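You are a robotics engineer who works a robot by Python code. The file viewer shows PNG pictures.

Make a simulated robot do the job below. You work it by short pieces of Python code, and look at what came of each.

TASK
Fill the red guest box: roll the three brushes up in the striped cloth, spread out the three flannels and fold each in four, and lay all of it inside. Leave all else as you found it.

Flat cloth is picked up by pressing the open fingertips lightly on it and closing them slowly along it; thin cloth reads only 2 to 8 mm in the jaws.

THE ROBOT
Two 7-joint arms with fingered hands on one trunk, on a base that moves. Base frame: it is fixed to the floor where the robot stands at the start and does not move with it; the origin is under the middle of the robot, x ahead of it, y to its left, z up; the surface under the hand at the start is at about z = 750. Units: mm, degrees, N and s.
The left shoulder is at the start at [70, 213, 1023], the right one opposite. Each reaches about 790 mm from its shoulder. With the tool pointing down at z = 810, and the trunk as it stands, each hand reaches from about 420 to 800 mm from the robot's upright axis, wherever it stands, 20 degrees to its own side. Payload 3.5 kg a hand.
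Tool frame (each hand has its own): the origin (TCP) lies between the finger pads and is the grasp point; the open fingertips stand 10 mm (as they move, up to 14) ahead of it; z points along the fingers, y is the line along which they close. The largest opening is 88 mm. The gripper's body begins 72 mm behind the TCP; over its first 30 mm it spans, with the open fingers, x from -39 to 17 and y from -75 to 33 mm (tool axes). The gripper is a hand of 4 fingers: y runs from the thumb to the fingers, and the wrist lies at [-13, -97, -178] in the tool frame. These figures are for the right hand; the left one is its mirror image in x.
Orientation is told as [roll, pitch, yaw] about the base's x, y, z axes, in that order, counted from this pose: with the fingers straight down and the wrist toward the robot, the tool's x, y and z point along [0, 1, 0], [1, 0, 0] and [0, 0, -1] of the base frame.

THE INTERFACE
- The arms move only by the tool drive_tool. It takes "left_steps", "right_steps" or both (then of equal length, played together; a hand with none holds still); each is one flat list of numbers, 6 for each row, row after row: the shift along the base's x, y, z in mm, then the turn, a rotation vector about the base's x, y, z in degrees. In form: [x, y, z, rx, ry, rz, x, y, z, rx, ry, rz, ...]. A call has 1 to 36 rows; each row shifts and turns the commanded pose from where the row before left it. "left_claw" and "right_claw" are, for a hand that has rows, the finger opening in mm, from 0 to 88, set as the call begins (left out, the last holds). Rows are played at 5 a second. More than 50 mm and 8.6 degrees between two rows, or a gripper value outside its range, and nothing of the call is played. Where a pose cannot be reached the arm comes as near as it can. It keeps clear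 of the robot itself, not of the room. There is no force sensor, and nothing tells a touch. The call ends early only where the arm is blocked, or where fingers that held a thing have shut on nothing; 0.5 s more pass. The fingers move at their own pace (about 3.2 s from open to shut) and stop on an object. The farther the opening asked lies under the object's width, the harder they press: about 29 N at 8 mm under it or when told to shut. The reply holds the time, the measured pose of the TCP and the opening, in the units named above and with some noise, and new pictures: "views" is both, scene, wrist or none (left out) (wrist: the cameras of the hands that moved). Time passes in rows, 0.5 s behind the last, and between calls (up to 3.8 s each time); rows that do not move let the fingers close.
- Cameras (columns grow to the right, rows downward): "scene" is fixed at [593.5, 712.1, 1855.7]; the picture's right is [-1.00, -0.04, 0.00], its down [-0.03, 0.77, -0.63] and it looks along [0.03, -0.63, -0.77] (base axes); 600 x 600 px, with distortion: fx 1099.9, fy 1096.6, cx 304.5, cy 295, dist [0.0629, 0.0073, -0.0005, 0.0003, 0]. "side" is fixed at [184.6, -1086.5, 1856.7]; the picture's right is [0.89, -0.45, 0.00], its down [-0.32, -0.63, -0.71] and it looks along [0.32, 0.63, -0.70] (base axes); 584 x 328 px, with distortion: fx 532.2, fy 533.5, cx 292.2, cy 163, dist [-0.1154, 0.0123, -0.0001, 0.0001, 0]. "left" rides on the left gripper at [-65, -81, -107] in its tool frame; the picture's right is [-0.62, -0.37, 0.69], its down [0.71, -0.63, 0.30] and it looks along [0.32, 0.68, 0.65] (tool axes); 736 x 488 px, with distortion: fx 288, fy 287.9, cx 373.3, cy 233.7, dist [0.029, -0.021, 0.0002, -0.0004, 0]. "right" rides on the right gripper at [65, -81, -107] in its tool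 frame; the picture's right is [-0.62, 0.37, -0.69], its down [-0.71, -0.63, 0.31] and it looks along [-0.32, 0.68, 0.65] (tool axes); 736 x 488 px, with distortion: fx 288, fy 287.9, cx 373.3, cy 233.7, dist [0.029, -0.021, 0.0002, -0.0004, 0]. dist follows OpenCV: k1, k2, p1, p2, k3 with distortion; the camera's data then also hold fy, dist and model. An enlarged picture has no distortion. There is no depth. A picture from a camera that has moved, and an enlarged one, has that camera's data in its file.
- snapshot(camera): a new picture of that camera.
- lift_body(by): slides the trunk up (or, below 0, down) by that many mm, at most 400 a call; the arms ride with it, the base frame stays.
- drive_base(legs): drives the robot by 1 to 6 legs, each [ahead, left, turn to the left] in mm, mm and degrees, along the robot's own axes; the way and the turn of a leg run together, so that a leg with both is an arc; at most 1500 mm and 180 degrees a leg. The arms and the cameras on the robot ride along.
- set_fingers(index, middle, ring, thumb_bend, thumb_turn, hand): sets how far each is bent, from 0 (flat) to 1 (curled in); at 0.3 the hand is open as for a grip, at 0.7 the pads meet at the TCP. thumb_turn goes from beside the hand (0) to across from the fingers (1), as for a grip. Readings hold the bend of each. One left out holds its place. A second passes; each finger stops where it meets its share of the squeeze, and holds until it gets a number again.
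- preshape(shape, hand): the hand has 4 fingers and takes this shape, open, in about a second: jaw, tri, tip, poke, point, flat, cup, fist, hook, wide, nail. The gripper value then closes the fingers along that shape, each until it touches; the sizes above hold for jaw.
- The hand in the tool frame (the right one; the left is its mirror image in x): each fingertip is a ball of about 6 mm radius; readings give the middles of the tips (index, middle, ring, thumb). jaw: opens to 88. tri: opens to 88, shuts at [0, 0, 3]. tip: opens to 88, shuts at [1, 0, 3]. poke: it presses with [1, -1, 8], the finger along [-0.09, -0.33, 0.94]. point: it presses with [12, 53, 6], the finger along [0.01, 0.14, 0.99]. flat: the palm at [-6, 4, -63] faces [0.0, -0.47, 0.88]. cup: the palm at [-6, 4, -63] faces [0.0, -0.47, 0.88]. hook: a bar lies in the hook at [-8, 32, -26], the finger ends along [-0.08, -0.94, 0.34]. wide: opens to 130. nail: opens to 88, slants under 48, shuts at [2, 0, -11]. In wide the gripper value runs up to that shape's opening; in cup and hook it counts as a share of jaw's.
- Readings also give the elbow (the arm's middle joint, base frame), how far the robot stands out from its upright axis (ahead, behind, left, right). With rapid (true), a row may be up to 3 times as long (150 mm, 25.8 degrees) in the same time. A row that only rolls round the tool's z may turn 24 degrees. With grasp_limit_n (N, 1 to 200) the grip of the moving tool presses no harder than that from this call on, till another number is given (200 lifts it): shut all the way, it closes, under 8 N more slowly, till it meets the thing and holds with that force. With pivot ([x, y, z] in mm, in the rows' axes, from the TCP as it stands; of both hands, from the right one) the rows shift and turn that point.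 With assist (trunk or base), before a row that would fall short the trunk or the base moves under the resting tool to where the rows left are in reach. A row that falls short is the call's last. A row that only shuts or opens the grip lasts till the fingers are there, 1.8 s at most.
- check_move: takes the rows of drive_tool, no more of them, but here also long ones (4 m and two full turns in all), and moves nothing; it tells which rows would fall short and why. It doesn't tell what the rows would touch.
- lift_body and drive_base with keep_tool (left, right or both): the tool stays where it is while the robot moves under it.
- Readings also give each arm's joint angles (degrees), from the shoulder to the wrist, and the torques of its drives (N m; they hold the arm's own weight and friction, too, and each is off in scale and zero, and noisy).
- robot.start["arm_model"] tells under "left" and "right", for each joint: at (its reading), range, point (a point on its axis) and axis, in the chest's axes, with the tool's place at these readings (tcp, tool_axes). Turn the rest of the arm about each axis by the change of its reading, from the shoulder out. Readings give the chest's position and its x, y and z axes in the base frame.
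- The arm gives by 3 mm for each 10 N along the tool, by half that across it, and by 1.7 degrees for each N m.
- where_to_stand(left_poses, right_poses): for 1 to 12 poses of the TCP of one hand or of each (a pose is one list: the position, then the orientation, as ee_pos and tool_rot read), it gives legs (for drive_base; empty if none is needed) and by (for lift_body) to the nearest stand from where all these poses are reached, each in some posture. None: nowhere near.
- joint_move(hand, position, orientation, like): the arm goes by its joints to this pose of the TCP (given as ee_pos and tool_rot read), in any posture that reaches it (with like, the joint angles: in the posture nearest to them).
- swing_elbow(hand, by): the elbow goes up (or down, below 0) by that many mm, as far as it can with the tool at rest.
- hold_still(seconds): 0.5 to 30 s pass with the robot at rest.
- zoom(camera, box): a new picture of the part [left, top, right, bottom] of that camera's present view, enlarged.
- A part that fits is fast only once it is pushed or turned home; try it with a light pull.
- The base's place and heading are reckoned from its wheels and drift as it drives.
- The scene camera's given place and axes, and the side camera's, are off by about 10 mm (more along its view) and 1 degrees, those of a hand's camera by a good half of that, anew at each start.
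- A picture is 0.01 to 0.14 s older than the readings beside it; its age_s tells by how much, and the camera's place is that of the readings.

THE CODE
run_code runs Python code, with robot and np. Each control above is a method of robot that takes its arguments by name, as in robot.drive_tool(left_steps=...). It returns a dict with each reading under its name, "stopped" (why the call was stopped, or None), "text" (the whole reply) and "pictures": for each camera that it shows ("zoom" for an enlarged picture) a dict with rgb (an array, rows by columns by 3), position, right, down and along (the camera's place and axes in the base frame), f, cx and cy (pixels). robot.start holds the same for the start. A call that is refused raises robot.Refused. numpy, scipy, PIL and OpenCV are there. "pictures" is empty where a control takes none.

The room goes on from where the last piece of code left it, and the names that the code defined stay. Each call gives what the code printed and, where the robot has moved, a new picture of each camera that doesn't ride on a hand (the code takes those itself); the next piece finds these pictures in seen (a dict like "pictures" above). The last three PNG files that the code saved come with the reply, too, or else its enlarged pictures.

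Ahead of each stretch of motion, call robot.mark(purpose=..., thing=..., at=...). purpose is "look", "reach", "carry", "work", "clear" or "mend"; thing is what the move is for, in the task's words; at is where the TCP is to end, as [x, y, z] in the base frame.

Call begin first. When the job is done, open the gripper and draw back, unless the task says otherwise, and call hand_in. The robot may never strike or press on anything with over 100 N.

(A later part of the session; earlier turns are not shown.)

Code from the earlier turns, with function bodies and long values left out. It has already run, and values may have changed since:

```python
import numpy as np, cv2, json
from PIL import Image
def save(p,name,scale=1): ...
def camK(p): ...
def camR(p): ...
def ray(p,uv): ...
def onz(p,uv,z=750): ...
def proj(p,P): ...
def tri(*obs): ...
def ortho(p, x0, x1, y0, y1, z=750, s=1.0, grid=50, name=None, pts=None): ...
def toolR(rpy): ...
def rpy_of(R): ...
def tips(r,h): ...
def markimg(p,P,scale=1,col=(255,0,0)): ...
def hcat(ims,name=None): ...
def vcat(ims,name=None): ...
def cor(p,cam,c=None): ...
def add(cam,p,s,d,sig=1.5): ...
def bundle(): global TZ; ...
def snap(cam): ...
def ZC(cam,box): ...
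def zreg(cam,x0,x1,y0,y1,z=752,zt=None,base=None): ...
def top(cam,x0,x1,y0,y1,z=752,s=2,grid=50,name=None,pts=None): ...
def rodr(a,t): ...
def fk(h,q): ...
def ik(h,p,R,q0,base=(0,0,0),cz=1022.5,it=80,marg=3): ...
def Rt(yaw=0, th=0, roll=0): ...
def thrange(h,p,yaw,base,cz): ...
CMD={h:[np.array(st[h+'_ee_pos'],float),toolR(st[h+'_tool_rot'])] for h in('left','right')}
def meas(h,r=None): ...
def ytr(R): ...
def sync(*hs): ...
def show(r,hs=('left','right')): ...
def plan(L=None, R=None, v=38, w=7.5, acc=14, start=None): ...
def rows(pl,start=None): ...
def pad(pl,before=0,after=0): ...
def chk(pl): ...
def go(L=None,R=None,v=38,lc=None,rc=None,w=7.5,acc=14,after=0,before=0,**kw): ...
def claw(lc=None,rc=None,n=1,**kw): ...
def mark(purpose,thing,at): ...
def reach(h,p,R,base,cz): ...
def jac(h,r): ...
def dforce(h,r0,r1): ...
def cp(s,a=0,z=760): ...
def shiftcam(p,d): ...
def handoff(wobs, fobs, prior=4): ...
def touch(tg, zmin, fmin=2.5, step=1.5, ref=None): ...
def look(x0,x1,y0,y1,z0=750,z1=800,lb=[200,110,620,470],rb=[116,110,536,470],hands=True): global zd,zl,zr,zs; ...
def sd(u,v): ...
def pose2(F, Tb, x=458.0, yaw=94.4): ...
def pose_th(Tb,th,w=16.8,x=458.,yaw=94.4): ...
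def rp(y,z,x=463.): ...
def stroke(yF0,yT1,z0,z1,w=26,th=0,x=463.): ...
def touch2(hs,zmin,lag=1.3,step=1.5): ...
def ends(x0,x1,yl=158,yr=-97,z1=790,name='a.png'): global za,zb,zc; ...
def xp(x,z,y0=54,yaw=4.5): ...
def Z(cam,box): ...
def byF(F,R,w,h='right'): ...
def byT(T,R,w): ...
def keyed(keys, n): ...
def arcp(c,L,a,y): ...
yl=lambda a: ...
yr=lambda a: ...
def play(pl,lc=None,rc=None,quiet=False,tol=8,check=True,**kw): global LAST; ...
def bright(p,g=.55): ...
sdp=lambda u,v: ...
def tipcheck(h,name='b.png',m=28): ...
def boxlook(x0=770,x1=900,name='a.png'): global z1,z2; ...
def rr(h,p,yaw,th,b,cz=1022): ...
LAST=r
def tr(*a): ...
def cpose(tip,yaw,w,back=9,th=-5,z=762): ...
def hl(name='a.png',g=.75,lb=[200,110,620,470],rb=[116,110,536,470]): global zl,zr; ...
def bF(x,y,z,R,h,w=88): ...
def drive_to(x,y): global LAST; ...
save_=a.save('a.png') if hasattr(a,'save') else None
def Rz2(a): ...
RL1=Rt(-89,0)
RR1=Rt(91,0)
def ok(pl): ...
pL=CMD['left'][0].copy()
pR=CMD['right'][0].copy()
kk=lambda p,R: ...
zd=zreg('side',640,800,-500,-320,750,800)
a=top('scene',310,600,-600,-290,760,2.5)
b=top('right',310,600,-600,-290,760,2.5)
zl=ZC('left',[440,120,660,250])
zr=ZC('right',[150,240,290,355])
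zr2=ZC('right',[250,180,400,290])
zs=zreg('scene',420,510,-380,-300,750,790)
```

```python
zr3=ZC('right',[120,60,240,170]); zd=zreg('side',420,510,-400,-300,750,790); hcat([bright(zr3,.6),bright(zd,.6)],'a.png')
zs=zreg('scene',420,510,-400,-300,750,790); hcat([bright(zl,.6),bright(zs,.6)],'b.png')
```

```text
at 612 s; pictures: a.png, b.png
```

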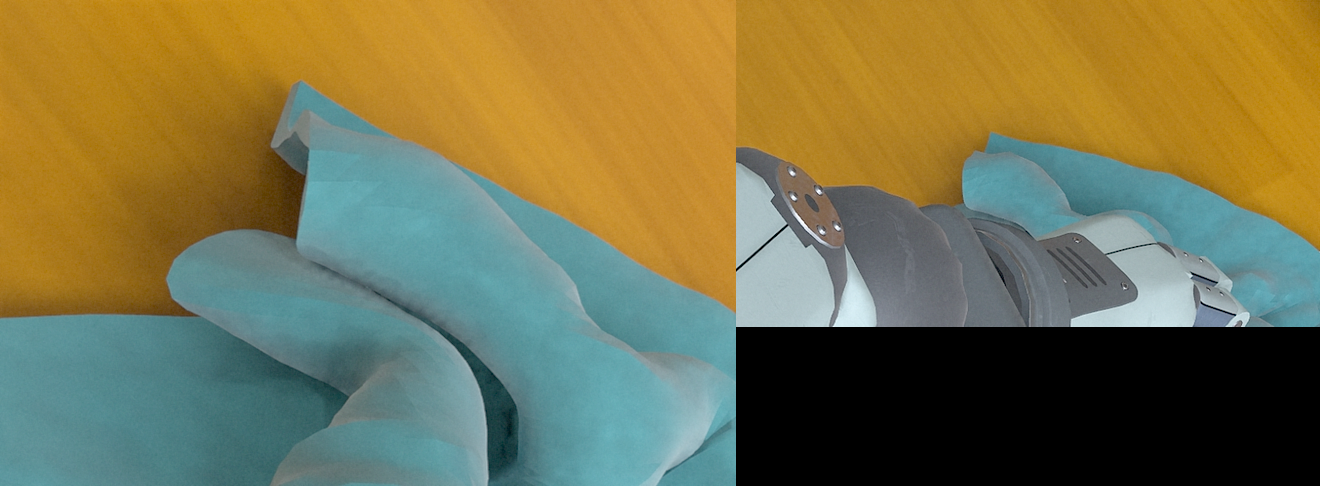

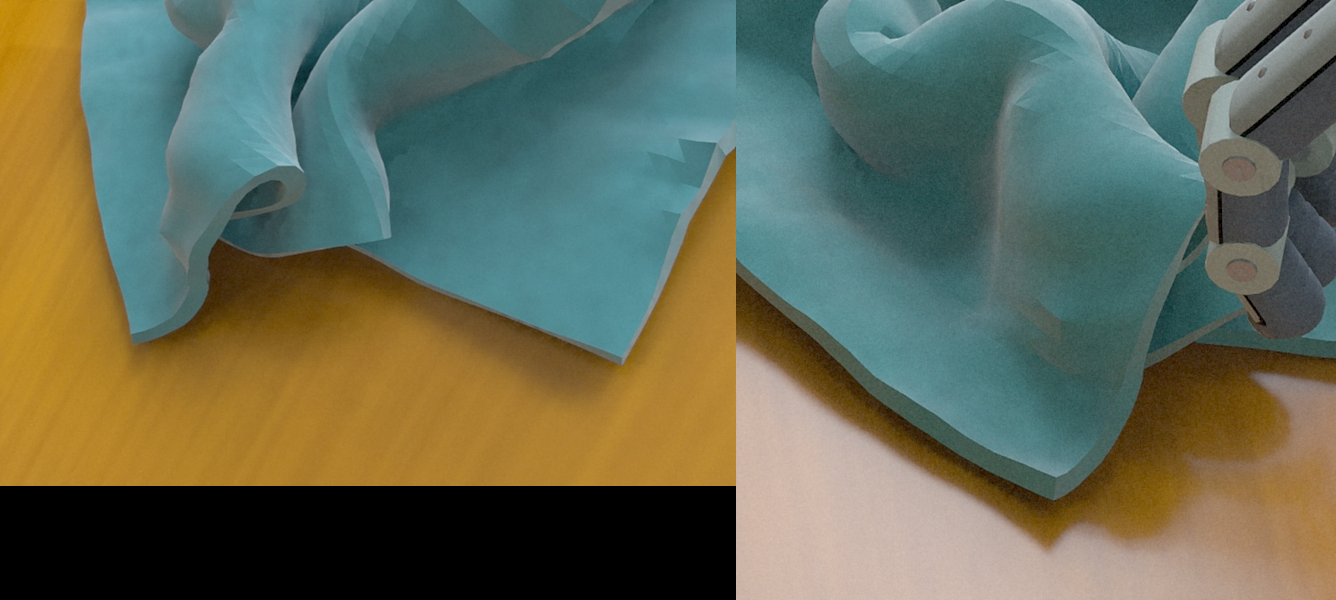

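```python
print('D',tr((zl,(131,335)),(zr3,(300,82))), tr((zl,(131,335)),(zs,(1056-736,478))))
print('knee',tr((zl,(205,295)),(zr3,(273,148))))
print('loop near tip',tr((zl,(302,170)),(zr3,(298,245))))
print('loop top',tr((zl,(255,182)),(zr3,(305,170))))
print('ridge2 tip',tr((zl,(390,236)),(zr3,(168,290))))
print('wall crest',tr((zl,(168,165)),(zr3,(445,160))), tr((zl,(165,230)),(zr3,(315,115))))
print('A',tr((zl,(624,361)),(zr,(0,0))) if 0 else onz(zl,(624,361),752).round(1))
a=top('left',400,520,-420,-300,772,5); b=top('right',400,520,-420,-300,772,5); hcat([a,b],'a.png')
```

```text
D (array([ 465. , -312.7,  753.3]), [1.3, 1.3]) (array([ 459.9, -312.7,  761. ]), [1.5, 1.5])
knee (array([ 449.7, -329.2,  758. ]), [1.2, 1.2])
loop near tip (array([ 433.5, -359.3,  777.3]), [0.3, 0.3])
loop top (array([ 437.4, -351.2,  785.3]), [0.6, 0.6])
ridge2 tip (array([ 416.8, -355.8,  761.6]), [1.4, 1.4])
wall crest (array([ 462.4, -350.1,  783.4]), [1.2, 1.2]) (array([ 451.9, -335.8,  778.9]), [2.2, 2.2])
A [ 367.4 -348.4  752. ]
at 612 s; pictures: a.png
```

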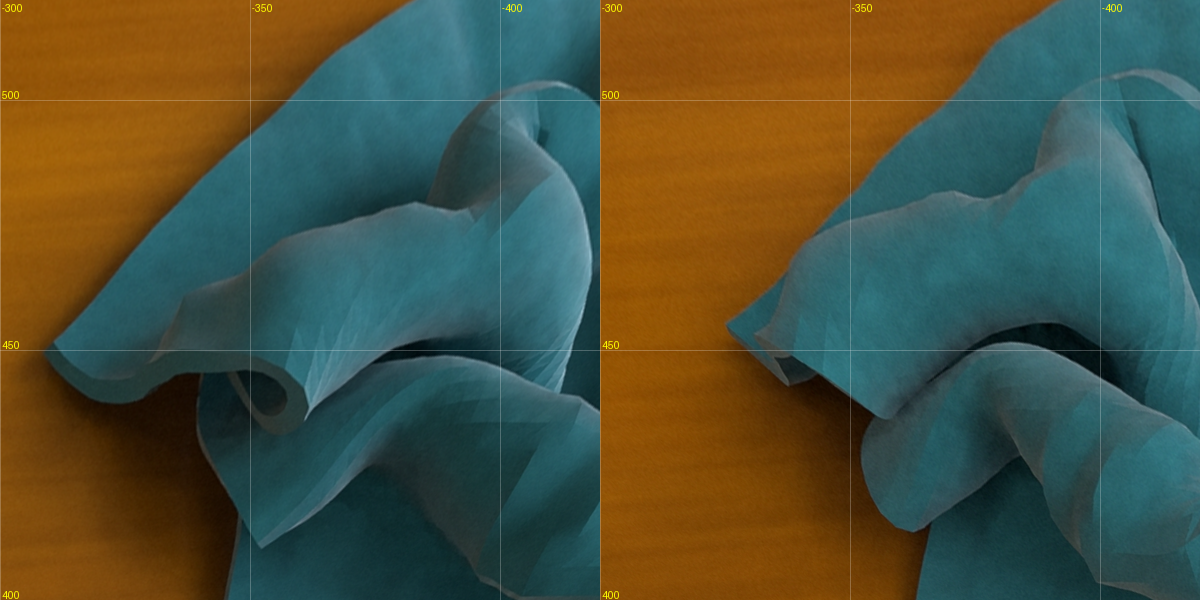

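```python
RD=Rt(-12,-1)
mark('reach','teal flannel',[466,-336,761])
go(L=[([450,-318,820],Rt(-13,0)),([466,-334,792],RD)],v=28,acc=8)
zl=ZC('left',[260,170,500,370]); save(bright(zl,.6),'a.png',1.5)
T=tips(LAST,'left'); print(T.round(1))
P=T.copy(); P[:,2]=757.5
save_=markimg(bright(zl,.6),P,1.5); hcat([save_],'a.png')
```

```text
t 615.0 stopped: None base [-53.5, -384.8, -0.2] chest [-51.9, -383.5, 1022.9]
  left [ 467.1 -334.1  791.4] ytr [-12.1  -0.9   0.2] err [ 1.1 -0.1 -0.6] w 52.8 q [135, -4, 26, 111, 19, 12, 2]
[[ 498.5 -346.   788.6]
 [ 501.3 -332.   788.5]
 [ 503.9 -318.9  792.4]
 [ 434.  -327.2  789. ]]
Traceback (most recent call last):
  File "code227", line 7, in <module>
    save_=markimg(bright(zl,.6),P,1.5); hcat([save_],'a.png')
  File "code3", line 12, in markimg
    im=Image.fromarray(np.asarray(p['rgb']).astype(np.uint8));
                                  ~^^^^^^^
TypeError: 'Image' object is not subscriptable
at 615 s; pictures: scene, side, a.png
```

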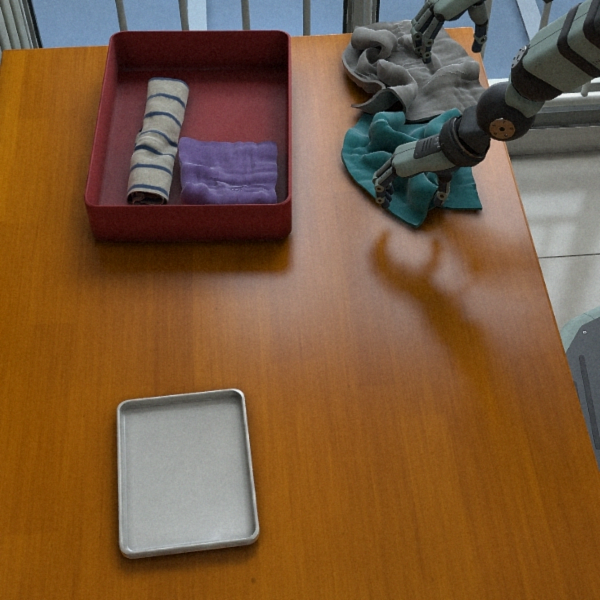

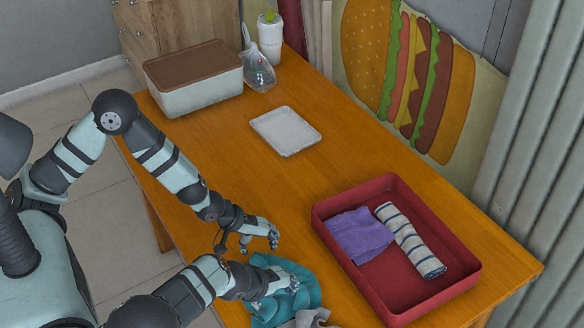

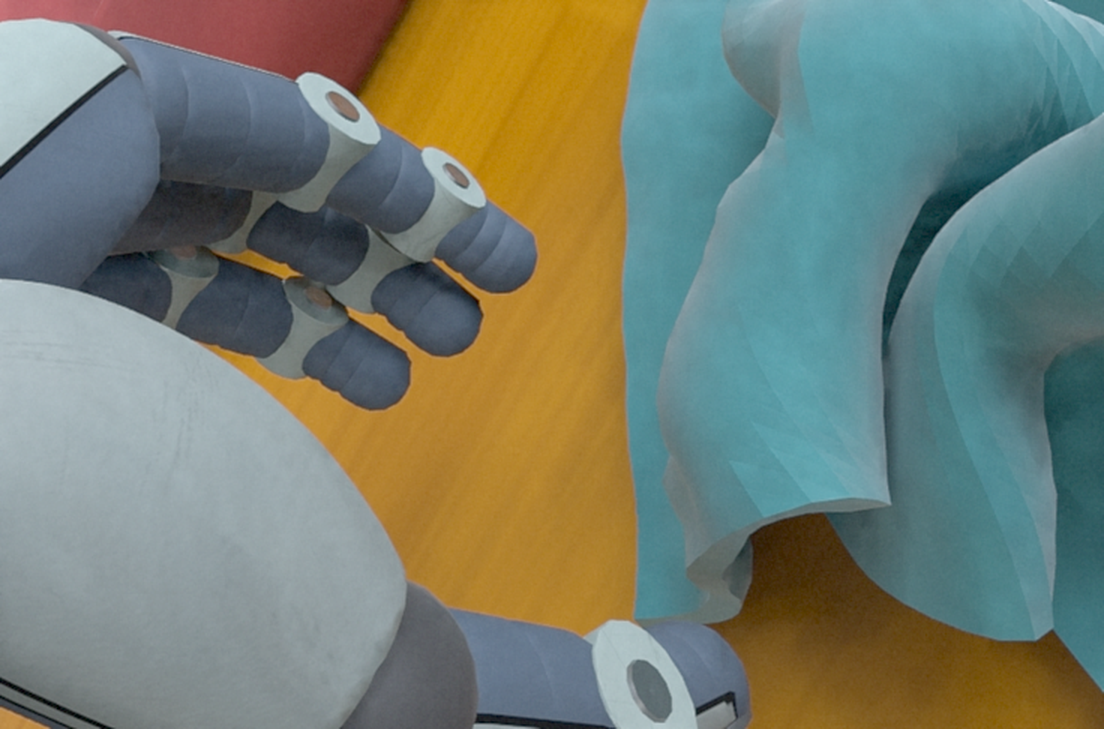

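```python
print('D',onz(zl,np.array([636,619])/1.5,755).round(1),'edge',onz(zl,np.array([[624,330],[630,480]])/1.5,755).round(1).tolist(),'knee',onz(zl,np.array([745,590])/1.5,757).round(1),'r2',onz(zl,np.array([[870,580],[950,625]])/1.5,758).round(1).tolist())
go(L=[([467,-337,760.5],RD)],v=10,acc=6); print(tips(LAST,'left').round(1))
r=claw(lc=0,n=11,grasp_limit_n=12); print(r['left_fingertips'])
mark('work','teal flannel',[467,-330,815])
go(L=[([467,-332,815],RD)],v=14,acc=6); print(LAST['left_fingertips'])
zl=ZC('left',[260,170,560,400]); save(bright(zl,.6),'a.png',1.3)
zs=zreg('scene',420,520,-400,-290,750,830); save(bright(zs,.6),'b.png',1.2)
```

```text
D [ 462.2 -308.9  755. ] edge [[497.6, -341.2, 755.0], [478.2, -323.5, 755.0]] knee [ 449.3 -326.5  757. ] r2 [[435.5, -340.9, 758.0], [424.5, -343.9, 758.0]]
t 616.5 stopped: None base [-53.5, -384.8, -0.2] chest [-52.0, -383.5, 1022.9]
  left [ 468.5 -336.7  760.1] ytr [-12.1  -1.    0.2] err [ 1.5  0.3 -0.4] w 52.8 q [130, -6, 25, 109, 18, 16, 2]
[[ 499.9 -348.6  757.4]
 [ 502.8 -334.6  757.2]
 [ 505.3 -321.5  761.2]
 [ 435.4 -329.8  757.6]]
t 621.2 stopped: None base [-53.5, -384.8, -0.2] chest [-52.0, -383.4, 1022.9]
  left [ 468.4 -336.6  760.4] ytr [-12.1  -0.9   0.2] err [ 1.4  0.4 -0.1] w 0.0 q [130, -6, 25, 109, 18, 16, 2]
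[[-9.7, 0.1, 3.2], [7.3, 1.3, 4.3], [22.6, -1.8, 0.0], [-2.1, -10.4, 2.7]]
t 622.9 stopped: None base [-53.5, -384.8, -0.2] chest [-51.9, -383.5, 1022.9]
  left [ 468.1 -331.9  814.4] ytr [-12.1  -0.9   0.2] err [ 1.1  0.1 -0.6] w 0.0 q [139, -3, 26, 111, 18, 9, 1]
[[-9.7, 0.1, 3.2], [8.2, 0.4, 4.2], [22.6, -1.8, 0.0], [-2.1, -10.4, 2.7]]
at 623 s; pictures: scene, side, a.png, b.png
```

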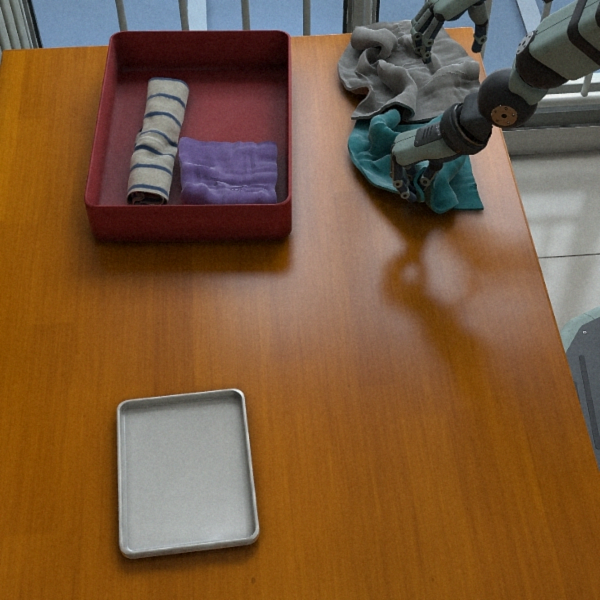

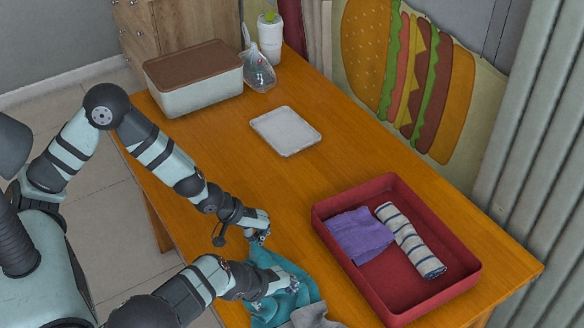

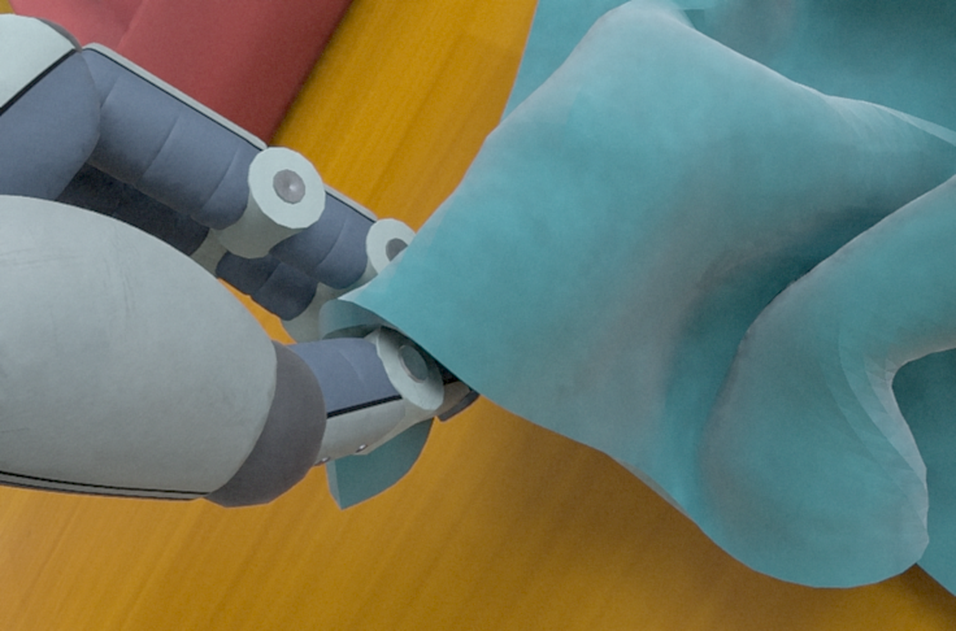

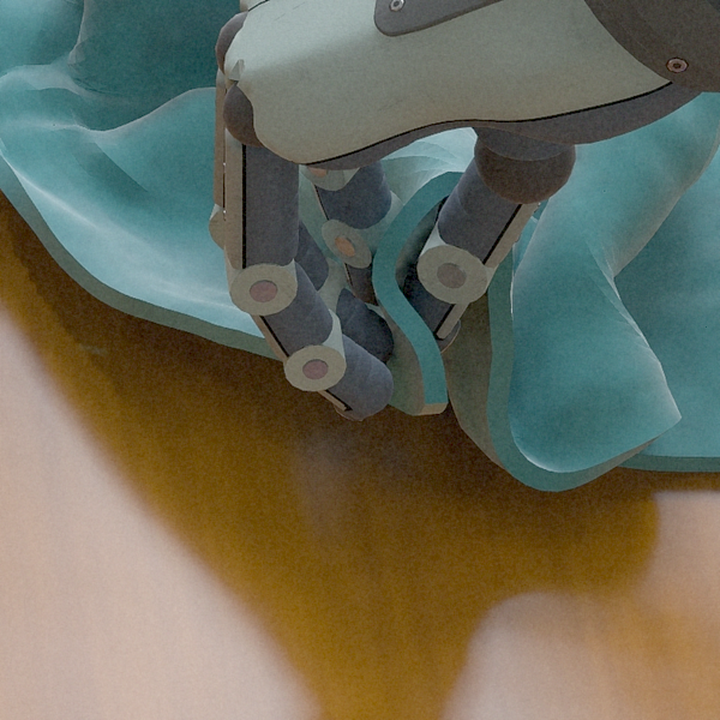

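```python
mark('work','teal flannel',[480,-270,1140])
go(L=[([470,-300,930],Rt(-8,0)),([480,-270,1140],Rt(0,0))],v=[24,30],acc=6)
print(LAST['left_fingertips'])
zs=zreg('scene',400,570,-360,-190,770,1020); zd=zreg('side',400,570,-360,-190,770,1100)
hcat([bright(zs,.6),Image.fromarray(np.array(bright(zd,.6))).resize((876,490))],'a.png')
zl=ZC('left',[300,180,640,440]); zr=snap('right'); hcat([bright(zl,.6),bright(zr,.6)],'b.png')
```

```text
t 626.7 stopped: None base [-53.5, -384.8, -0.2] chest [-52.3, -383.4, 1022.9]
  left [ 482.1 -269.8 1139.5] ytr [0.  0.2 0. ] err [ 2.1  0.2 -0.5] w 0.0 q [168, 0, 23, 82, 27, -49, -6]
[[-9.7, 0.1, 3.2], [7.3, 1.2, 3.8], [22.6, -1.8, 0.0], [-0.7, -9.3, 3.5]]
at 629 s; pictures: scene, side, a.png, b.png
```

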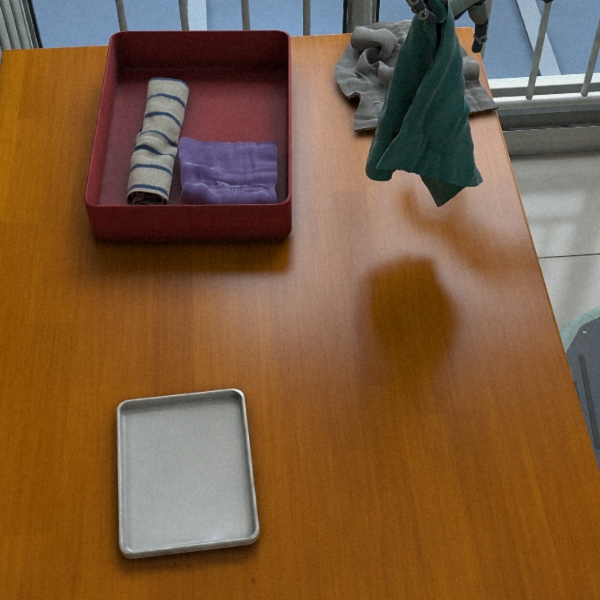

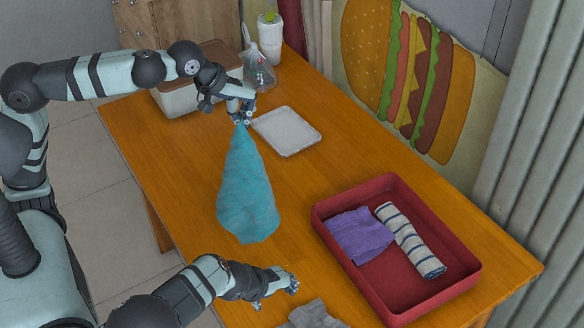

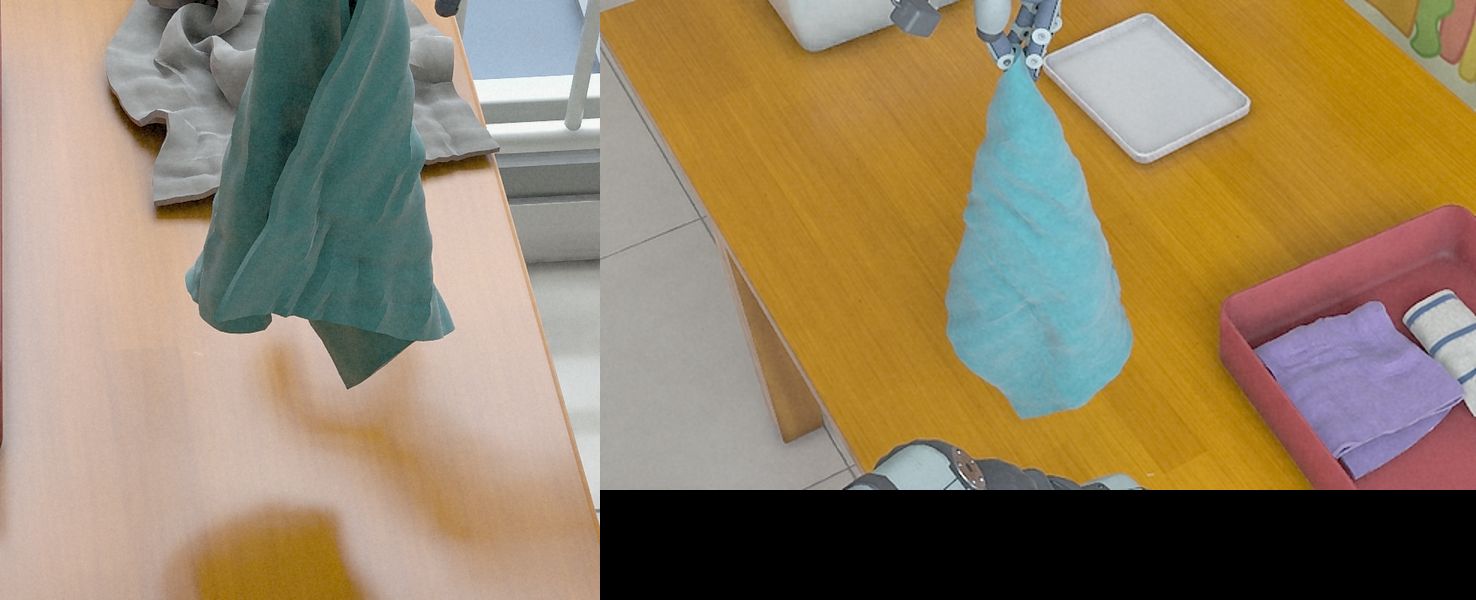

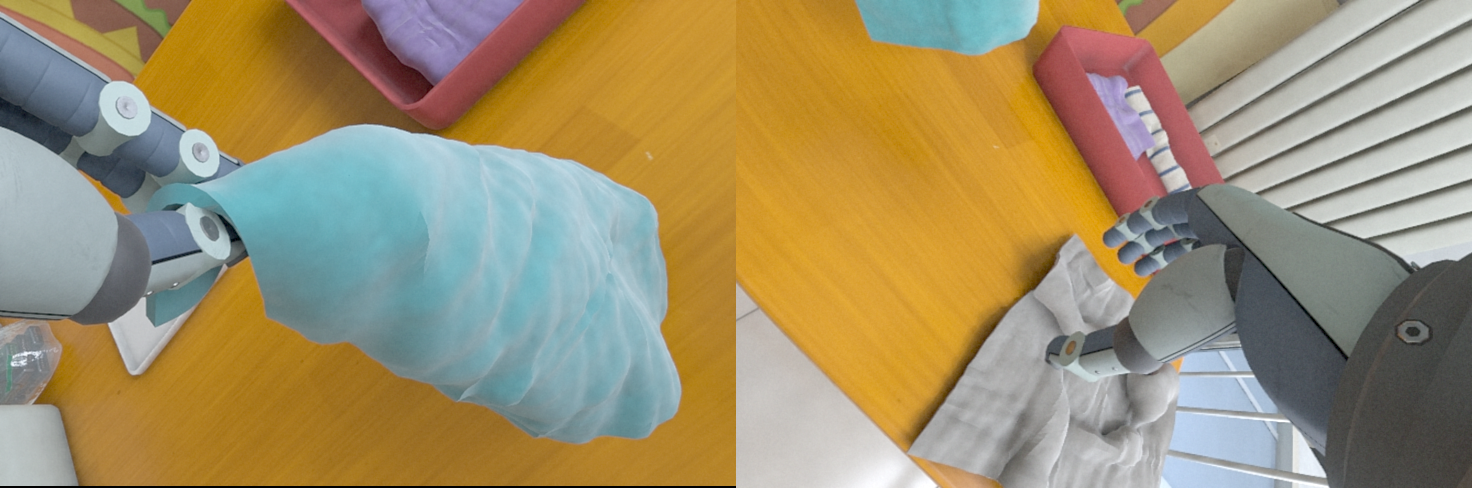

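```python
zs=ZC('scene',[355,110,490,215]); save(bright(zs,.55),'a.png',1.6)
zs2=ZC('scene',[365,0,490,130]); save(bright(zs2,.55),'b.png',1.2)
for yw in (-100,-140,-170,50,65):
    for p in ([480,-270,1140],[500,-300,1130],[520,-240,1130]):
        print(yw,p,ok(plan(L=[(p,Rt(yw/2,0)),(p,Rt(yw,0))],v=30)))
```

```text
-100 [480, -270, 1140] (False, "left hand would fall short: row 14, 15 (row 14: the arm would meet the robot's body; short by 0.0 mm and 7.0 degrees; the last pose is in reach with the trunk m")
-100 [500, -300, 1130] (False, "left hand would fall short: row 14, 15 (row 14: the arm would meet the robot's body; short by 0.0 mm and 7.0 degrees; the last pose is in reach with the trunk m")
-100 [520, -240, 1130] (False, "left hand would fall short: row 12, 13, 14, 15 (row 12: the arm would meet the robot's body; short by 0.0 mm and 4.0 degrees; the last pose is in reach with the")
-140 [480, -270, 1140] (False, "left hand would fall short: row 13, 14, 15, 16, 17, 18, 19, 20 (row 13: the arm would meet the robot's body; short by 0.0 mm and 4.0 degrees; the last pose is i")
-140 [500, -300, 1130] (False, "left hand would fall short: row 13, 14, 15, 16, 17, 18, 19, 20 (row 13: the arm would meet the robot's body; short by 0.0 mm and 4.0 degrees; the last pose is i")
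-140 [520, -240, 1130] (False, "left hand would fall short: row 12, 13, 14, 15, 16, 17, 18, 19, 20 (row 12: the arm would meet the robot's body; short by 0.0 mm and 6.0 degrees; the last pose ")
-170 [480, -270, 1140] (False, "left hand would fall short: row 13, 14, 15, 16, 17, 18, 19, 20, 21, 22, 23, 24 (row 13: the arm would meet the robot's body; short by 0.0 mm and 5.0 degrees; th")
-170 [500, -300, 1130] (False, "left hand would fall short: row 13, 14, 15, 16, 17, 18, 19, 20, 21, 22, 23, 24 (row 13: the arm would meet the robot's body; short by 0.0 mm and 4.0 degrees; no")
-170 [520, -240, 1130] (False, "left hand would fall short: row 12, 13, 14, 15, 16, 17, 18, 19, 20, 21, 22, 23, 24 (row 12: the arm would meet the robot's body; short by 1.0 mm and 6.0 degrees")
50 [480, -270, 1140] (False, "left hand would fall short: row 7, 8 (row 7: the arm would meet the robot's body; short by 0.0 mm and 4.0 degrees; the last pose is in reach with the trunk move")
50 [500, -300, 1130] (False, "left hand would fall short: row 6, 7, 8 (row 6: the arm would meet the robot's body; short by 0.0 mm and 6.0 degrees; the last pose is in reach with the trunk m")
50 [520, -240, 1130] (False, "left hand would fall short: row 7, 8 (row 7: the arm would meet the robot's body; short by 0.0 mm and 3.0 degrees; the last pose is in reach with the trunk move")
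65 [480, -270, 1140] (False, "left hand would fall short: row 7, 8, 9, 10 (row 7: the arm would meet the robot's body; short by 0.0 mm and 4.0 degrees; the last pose is in reach with the tru")
65 [500, -300, 1130] (False, "left hand would fall short: row 6, 7, 8, 9, 10 (row 6: the arm would meet the robot's body; short by 1.0 mm and 6.0 degrees; another posture of the arm reaches ")
65 [520, -240, 1130] (False, "left hand would fall short: row 7, 8, 9, 10 (row 7: the arm would meet the robot's body; short by 0.0 mm and 3.0 degrees; the last pose is in reach with the tru")
at 633 s; pictures: scene, side, a.png, b.png
```

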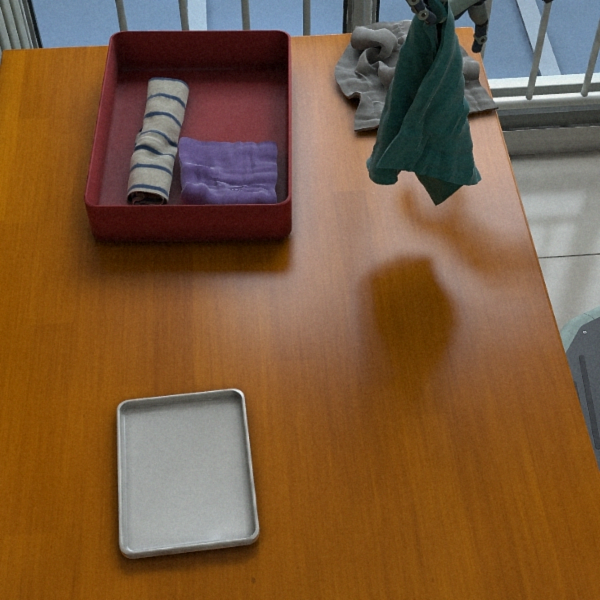

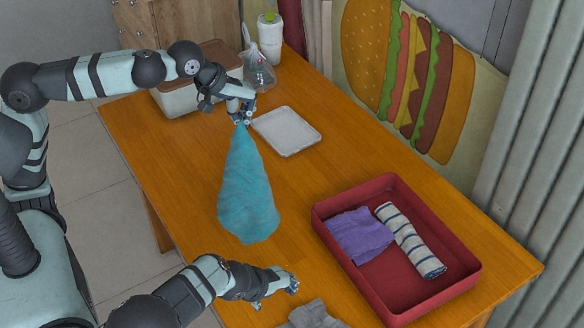

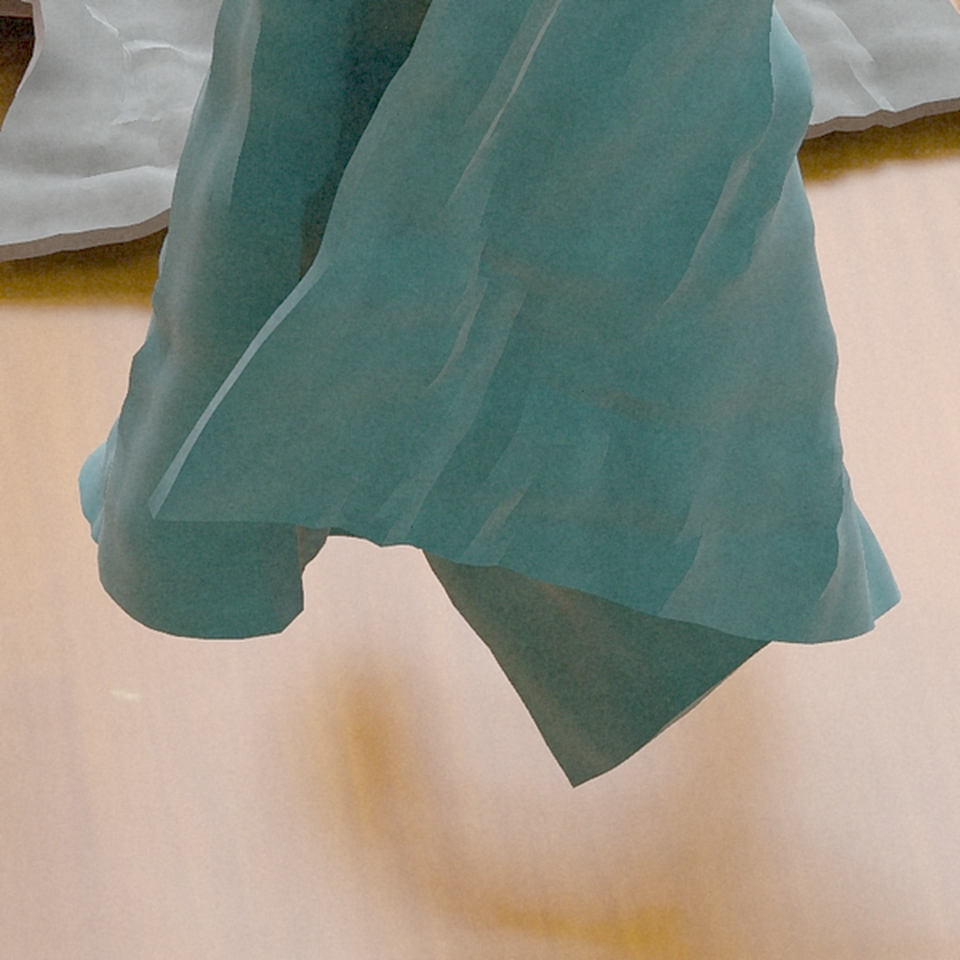

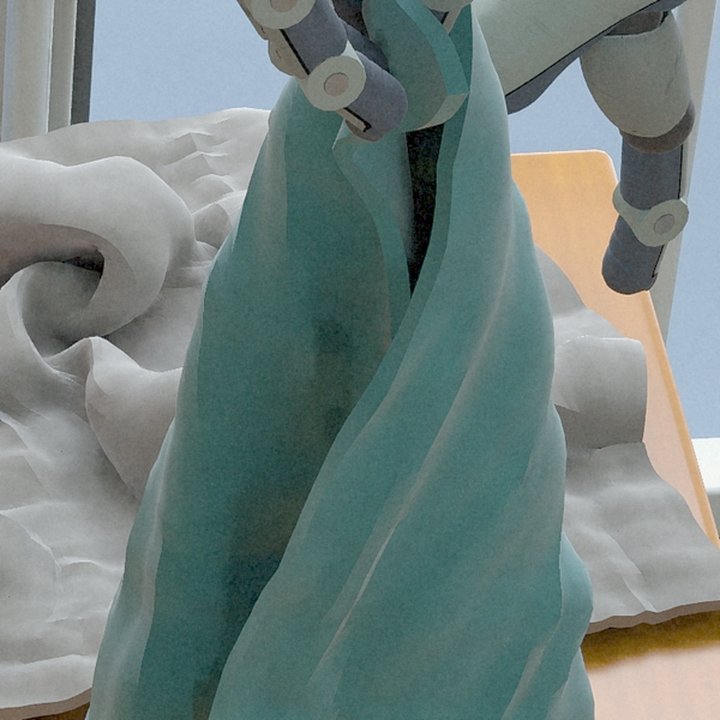

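```python
zd=ZC('side',[200,190,295,255]); save(bright(zd,.6),'a.png',1.5)
for yw,th,ro in ((-85,0,0),(-105,0,20),(-115,0,30),(-125,0,35),(-110,-20,20),(-110,20,20),(-135,0,45)):
    for p in ([470,-270,1125],[440,-300,1125]):
        print(yw,th,ro,p,ok(plan(L=[(p,Rt(yw/2,th/2,ro/2)),(p,Rt(yw,th,ro))],v=30))[1][:90])
```

```text
-85 0 0 [470, -270, 1125] every row is in reach
-85 0 0 [440, -300, 1125] every row is in reach
-105 0 20 [470, -270, 1125] every row is in reach
-105 0 20 [440, -300, 1125] every row is in reach
-115 0 30 [470, -270, 1125] every row is in reach
-115 0 30 [440, -300, 1125] every row is in reach
-125 0 35 [470, -270, 1125] every row is in reach
-125 0 35 [440, -300, 1125] every row is in reach
-110 -20 20 [470, -270, 1125] every row is in reach
-110 -20 20 [440, -300, 1125] every row is in reach
-110 20 20 [470, -270, 1125] every row is in reach
-110 20 20 [440, -300, 1125] every row is in reach
-135 0 45 [470, -270, 1125] every row is in reach
-135 0 45 [440, -300, 1125] every row is in reach
at 633 s; pictures: scene, side, a.png
```

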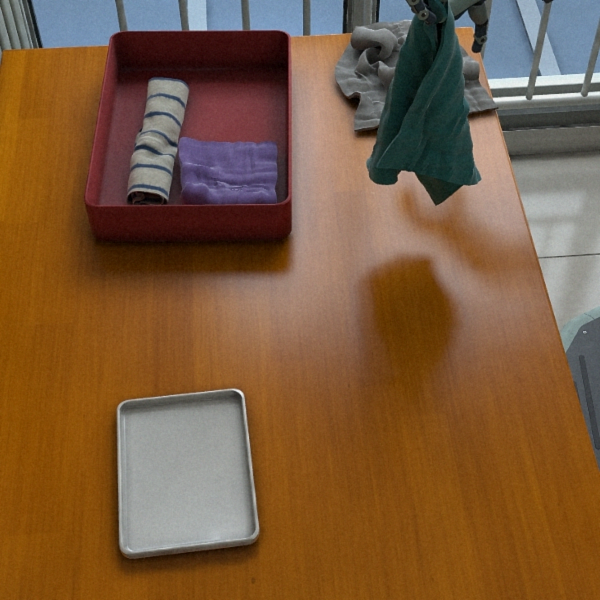

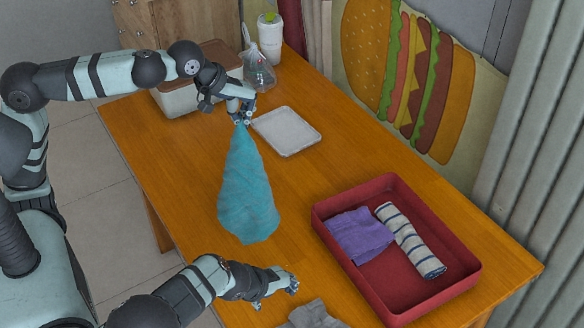

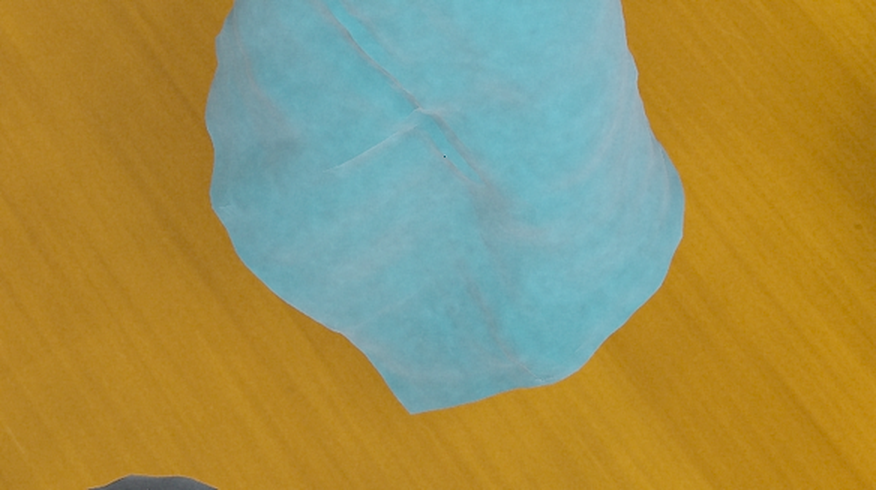

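```python
mark('reach','teal flannel',[525,-320,930])
RG=Rt(10,0,55)
go(L=[([475,-270,1135],Rt(-55,0,12)),([470,-270,1128],Rt(-110,0,25))],R=[([480,-500,935],Rt(12,0,28)),([530,-440,975],RG)],v=26,w=6,rc=40,acc=6,after=2)
zr=snap('right'); zl=snap('left'); hcat([bright(zl,.6),bright(zr,.6)],'a.png')
zs=zreg('scene',400,580,-380,-200,800,1020); zd=zreg('side',400,580,-380,-200,800,1020)
hcat([bright(zs,.6),Image.fromarray(np.array(bright(zd,.6))).resize((876,490))],'b.png')
```

```text
t 638.3 stopped: None base [-53.5, -384.8, -0.2] chest [-51.2, -382.7, 1022.9]
  left [ 472.3 -269.3 1127.9] ytr [-109.9   -0.4   24.8] err [ 2.3  0.7 -0.1] w 0.0 q [151, 23, 26, 71, -29, -71, -79]
  right [ 531.3 -439.7  973.7] ytr [ 9.8  0.2 54.9] err [ 1.3  0.3 -1.3] w 40.0 q [128, 38, 43, 93, -2, -19, -1]
at 639 s; pictures: scene, side, a.png, b.png
```

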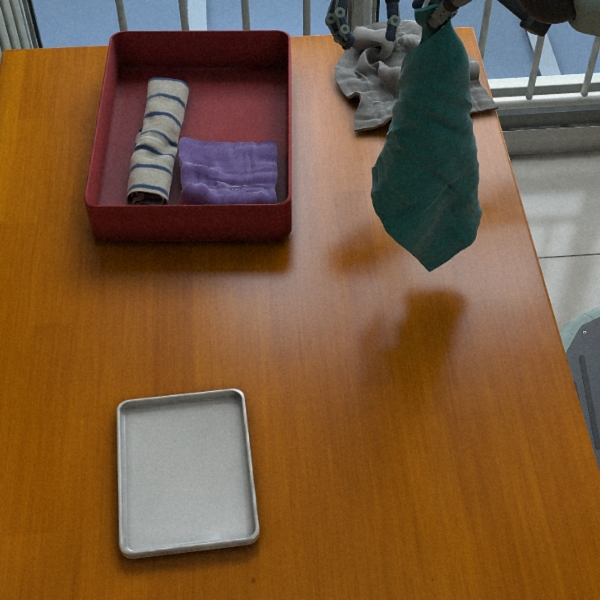

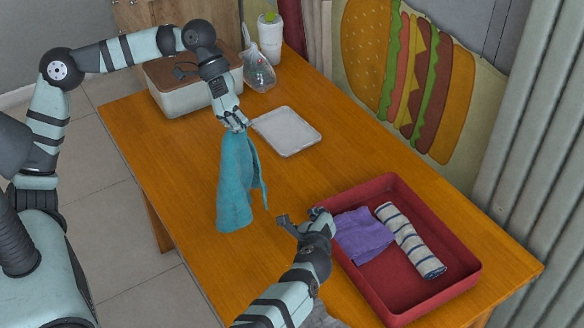

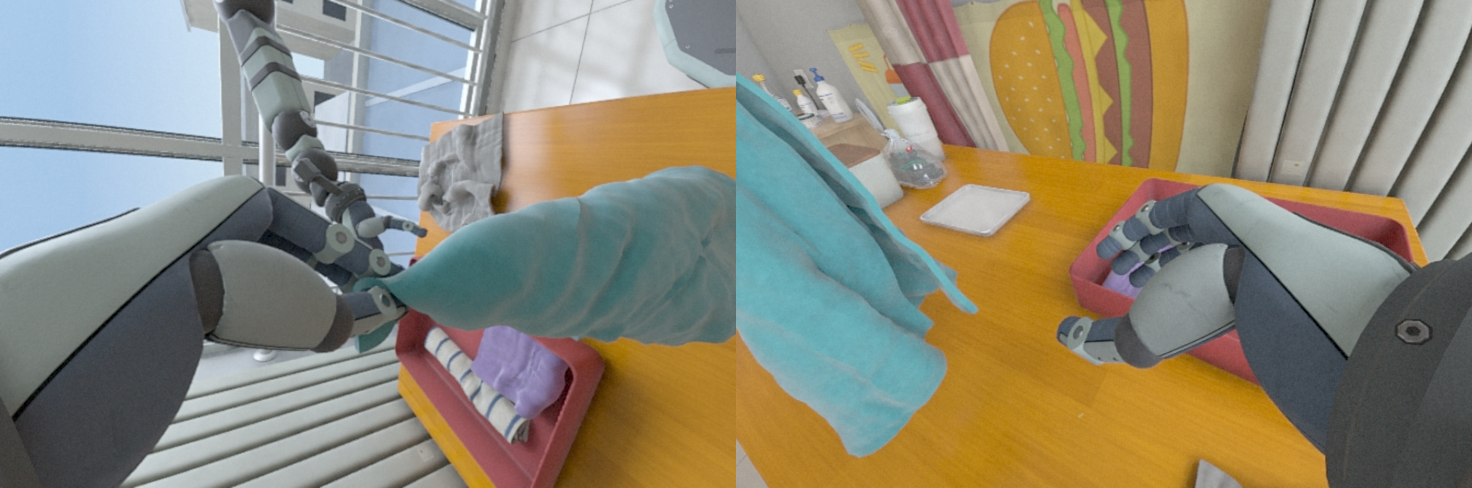

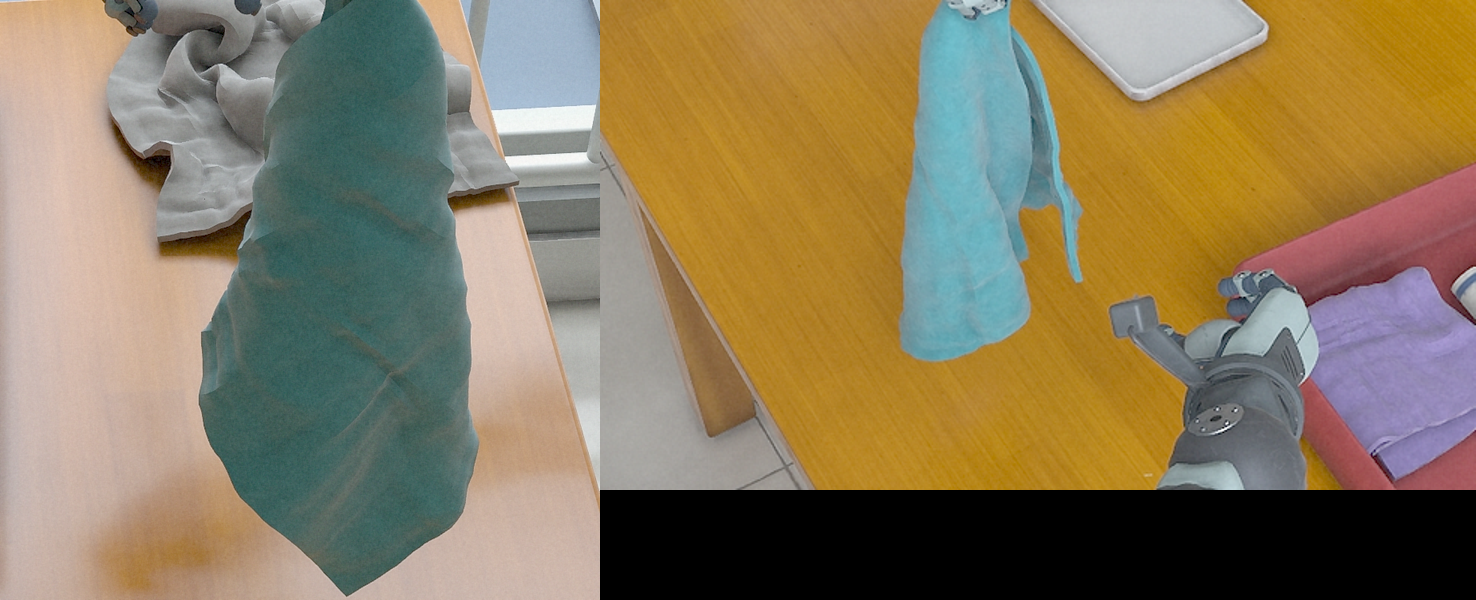

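```python
zr=ZC('right',[130,200,330,380]); zd=ZC('side',[225,160,305,225]); zs=ZC('scene',[360,110,440,210]); hcat([bright(zr,.6),bright(zd,.6)],'a.png'); save(bright(zs,.55),'b.png',1)
zl=ZC('left',[560,240,736,380]); save(bright(zl,.55),'c.png',1)
```

```text
at 639 s; pictures: a.png, b.png, c.png
```

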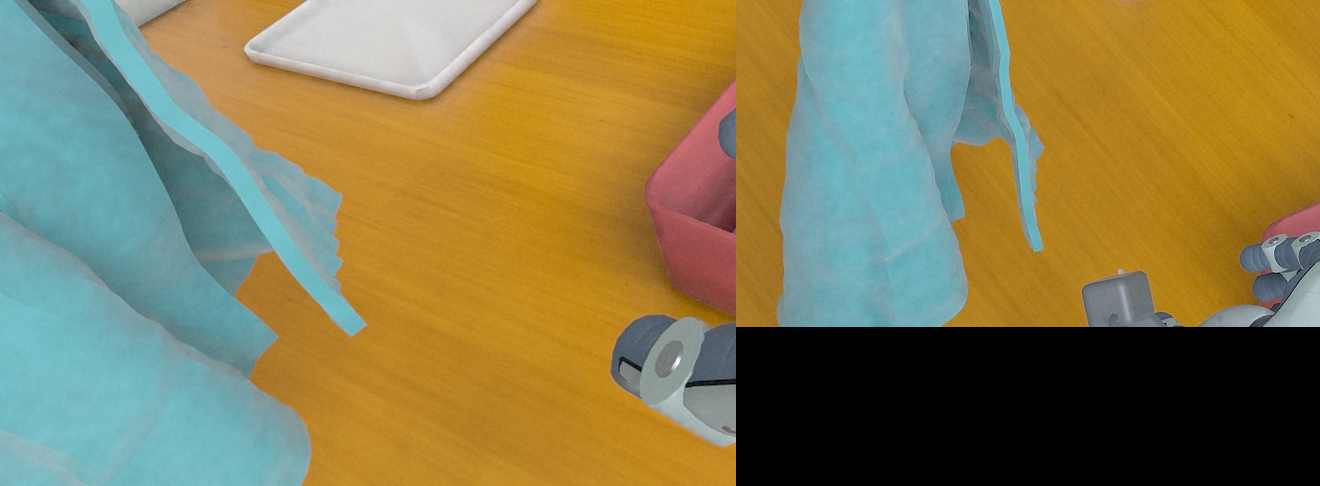

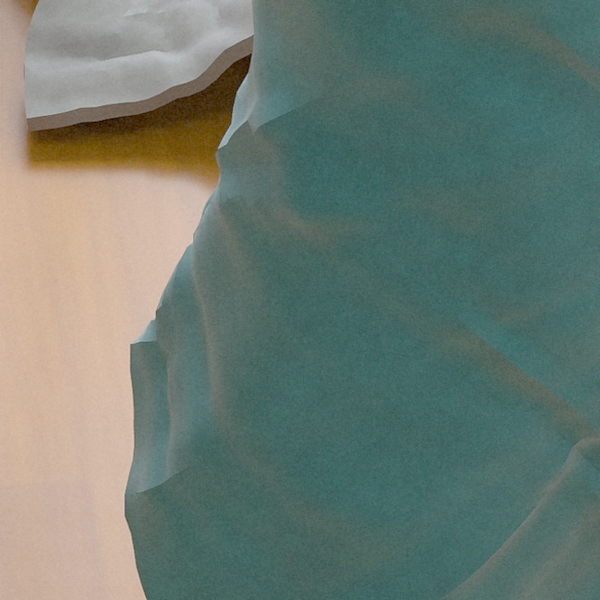

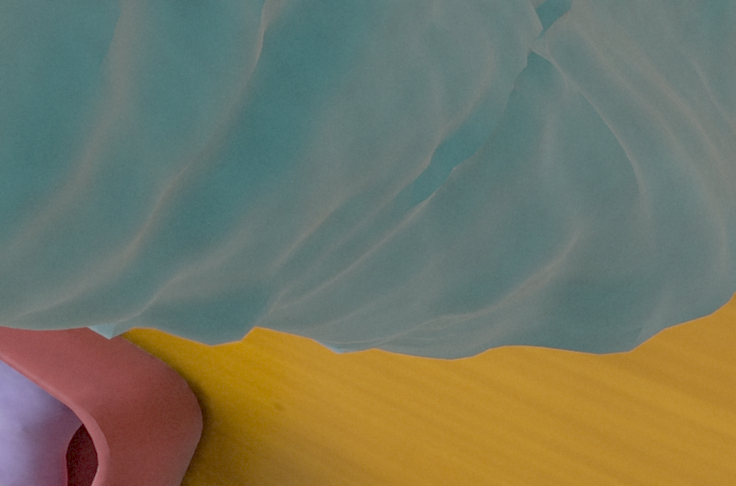

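```python
print('A',tr((zr,(359,331)),(zd,(1038-736,250))))
print('kink',tr((zr,(342,197)),(zs,(130,343))),tr((zd,(1043-736,148)),(zs,(130,343))),tr((zr,(342,197)),(zd,(1043-736,148))))
g=np.array(LAST['left_ee_pos'])
for z in (870,890,900,910,920,930,940):
    a=onz(zr,(359,331),z); b=onz(zd,(302,250),z); print(z,a.round(1),b.round(1),round(np.linalg.norm(a-g)))
print('thickness px',np.hypot(367-352,326-336),'f',zr['f'], zr['position'])
```

```text
A (array([ 490.7, -349.9,  932.6]), [1.1, 1.1])
kink (array([ 528.7, -272.4,  908.8]), [0.3, 0.3]) (array([ 527.9, -273.4,  907.6]), [0.4, 0.4]) (array([ 526.7, -277.3,  912.4]), [0.8, 0.8])
870 [ 505.1 -286.3  870. ] [ 510.2 -301.   870. ] 261
890 [ 500.8 -306.2  890. ] [ 503.6 -316.9  890. ] 242
900 [ 498.6 -316.2  900. ] [ 500.4 -324.9  900. ] 234
910 [ 496.5 -326.2  910. ] [ 497.1 -332.8  910. ] 226
920 [ 494.4 -336.2  920. ] [ 493.8 -340.8  920. ] 219
930 [ 492.2 -346.1  930. ] [ 490.5 -348.7  930. ] 213
940 [ 490.1 -356.1  940. ] [ 487.2 -356.7  940. ] 208
thickness px 18.027756377319946 f 782.6 [ 457.41899667 -508.1145135  1092.52490013]
at 639 s; pictures: none, as the robot has not moved
```

```python
zr0=zr
RG=Rt(-22,0,60); G=np.array([498,-327,937.])
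pl=plan(R=[(G-RG[:,2]*55,RG)],v=22,acc=7); print(ok(plan(R=[(G-RG[:,2]*55,RG),(G,RG)],v=22)))
play(pl,rc=34)
zr=ZC('right',[230,180,470,380]); save(bright(zr,.6),'a.png',1.5)
```

```text
(True, 'every row is in reach')
t 640.9 stopped: None base [-53.5, -384.9, -0.2] chest [-51.5, -382.4, 1023.3]
  right [ 481.6 -370.6  964. ] ytr [-21.8   0.1  60. ] err [ 1.4  0.6 -0.5] w 33.6 q [134, 26, 51, 122, 25, 35, 41]
at 641 s; pictures: scene, side, a.png
```

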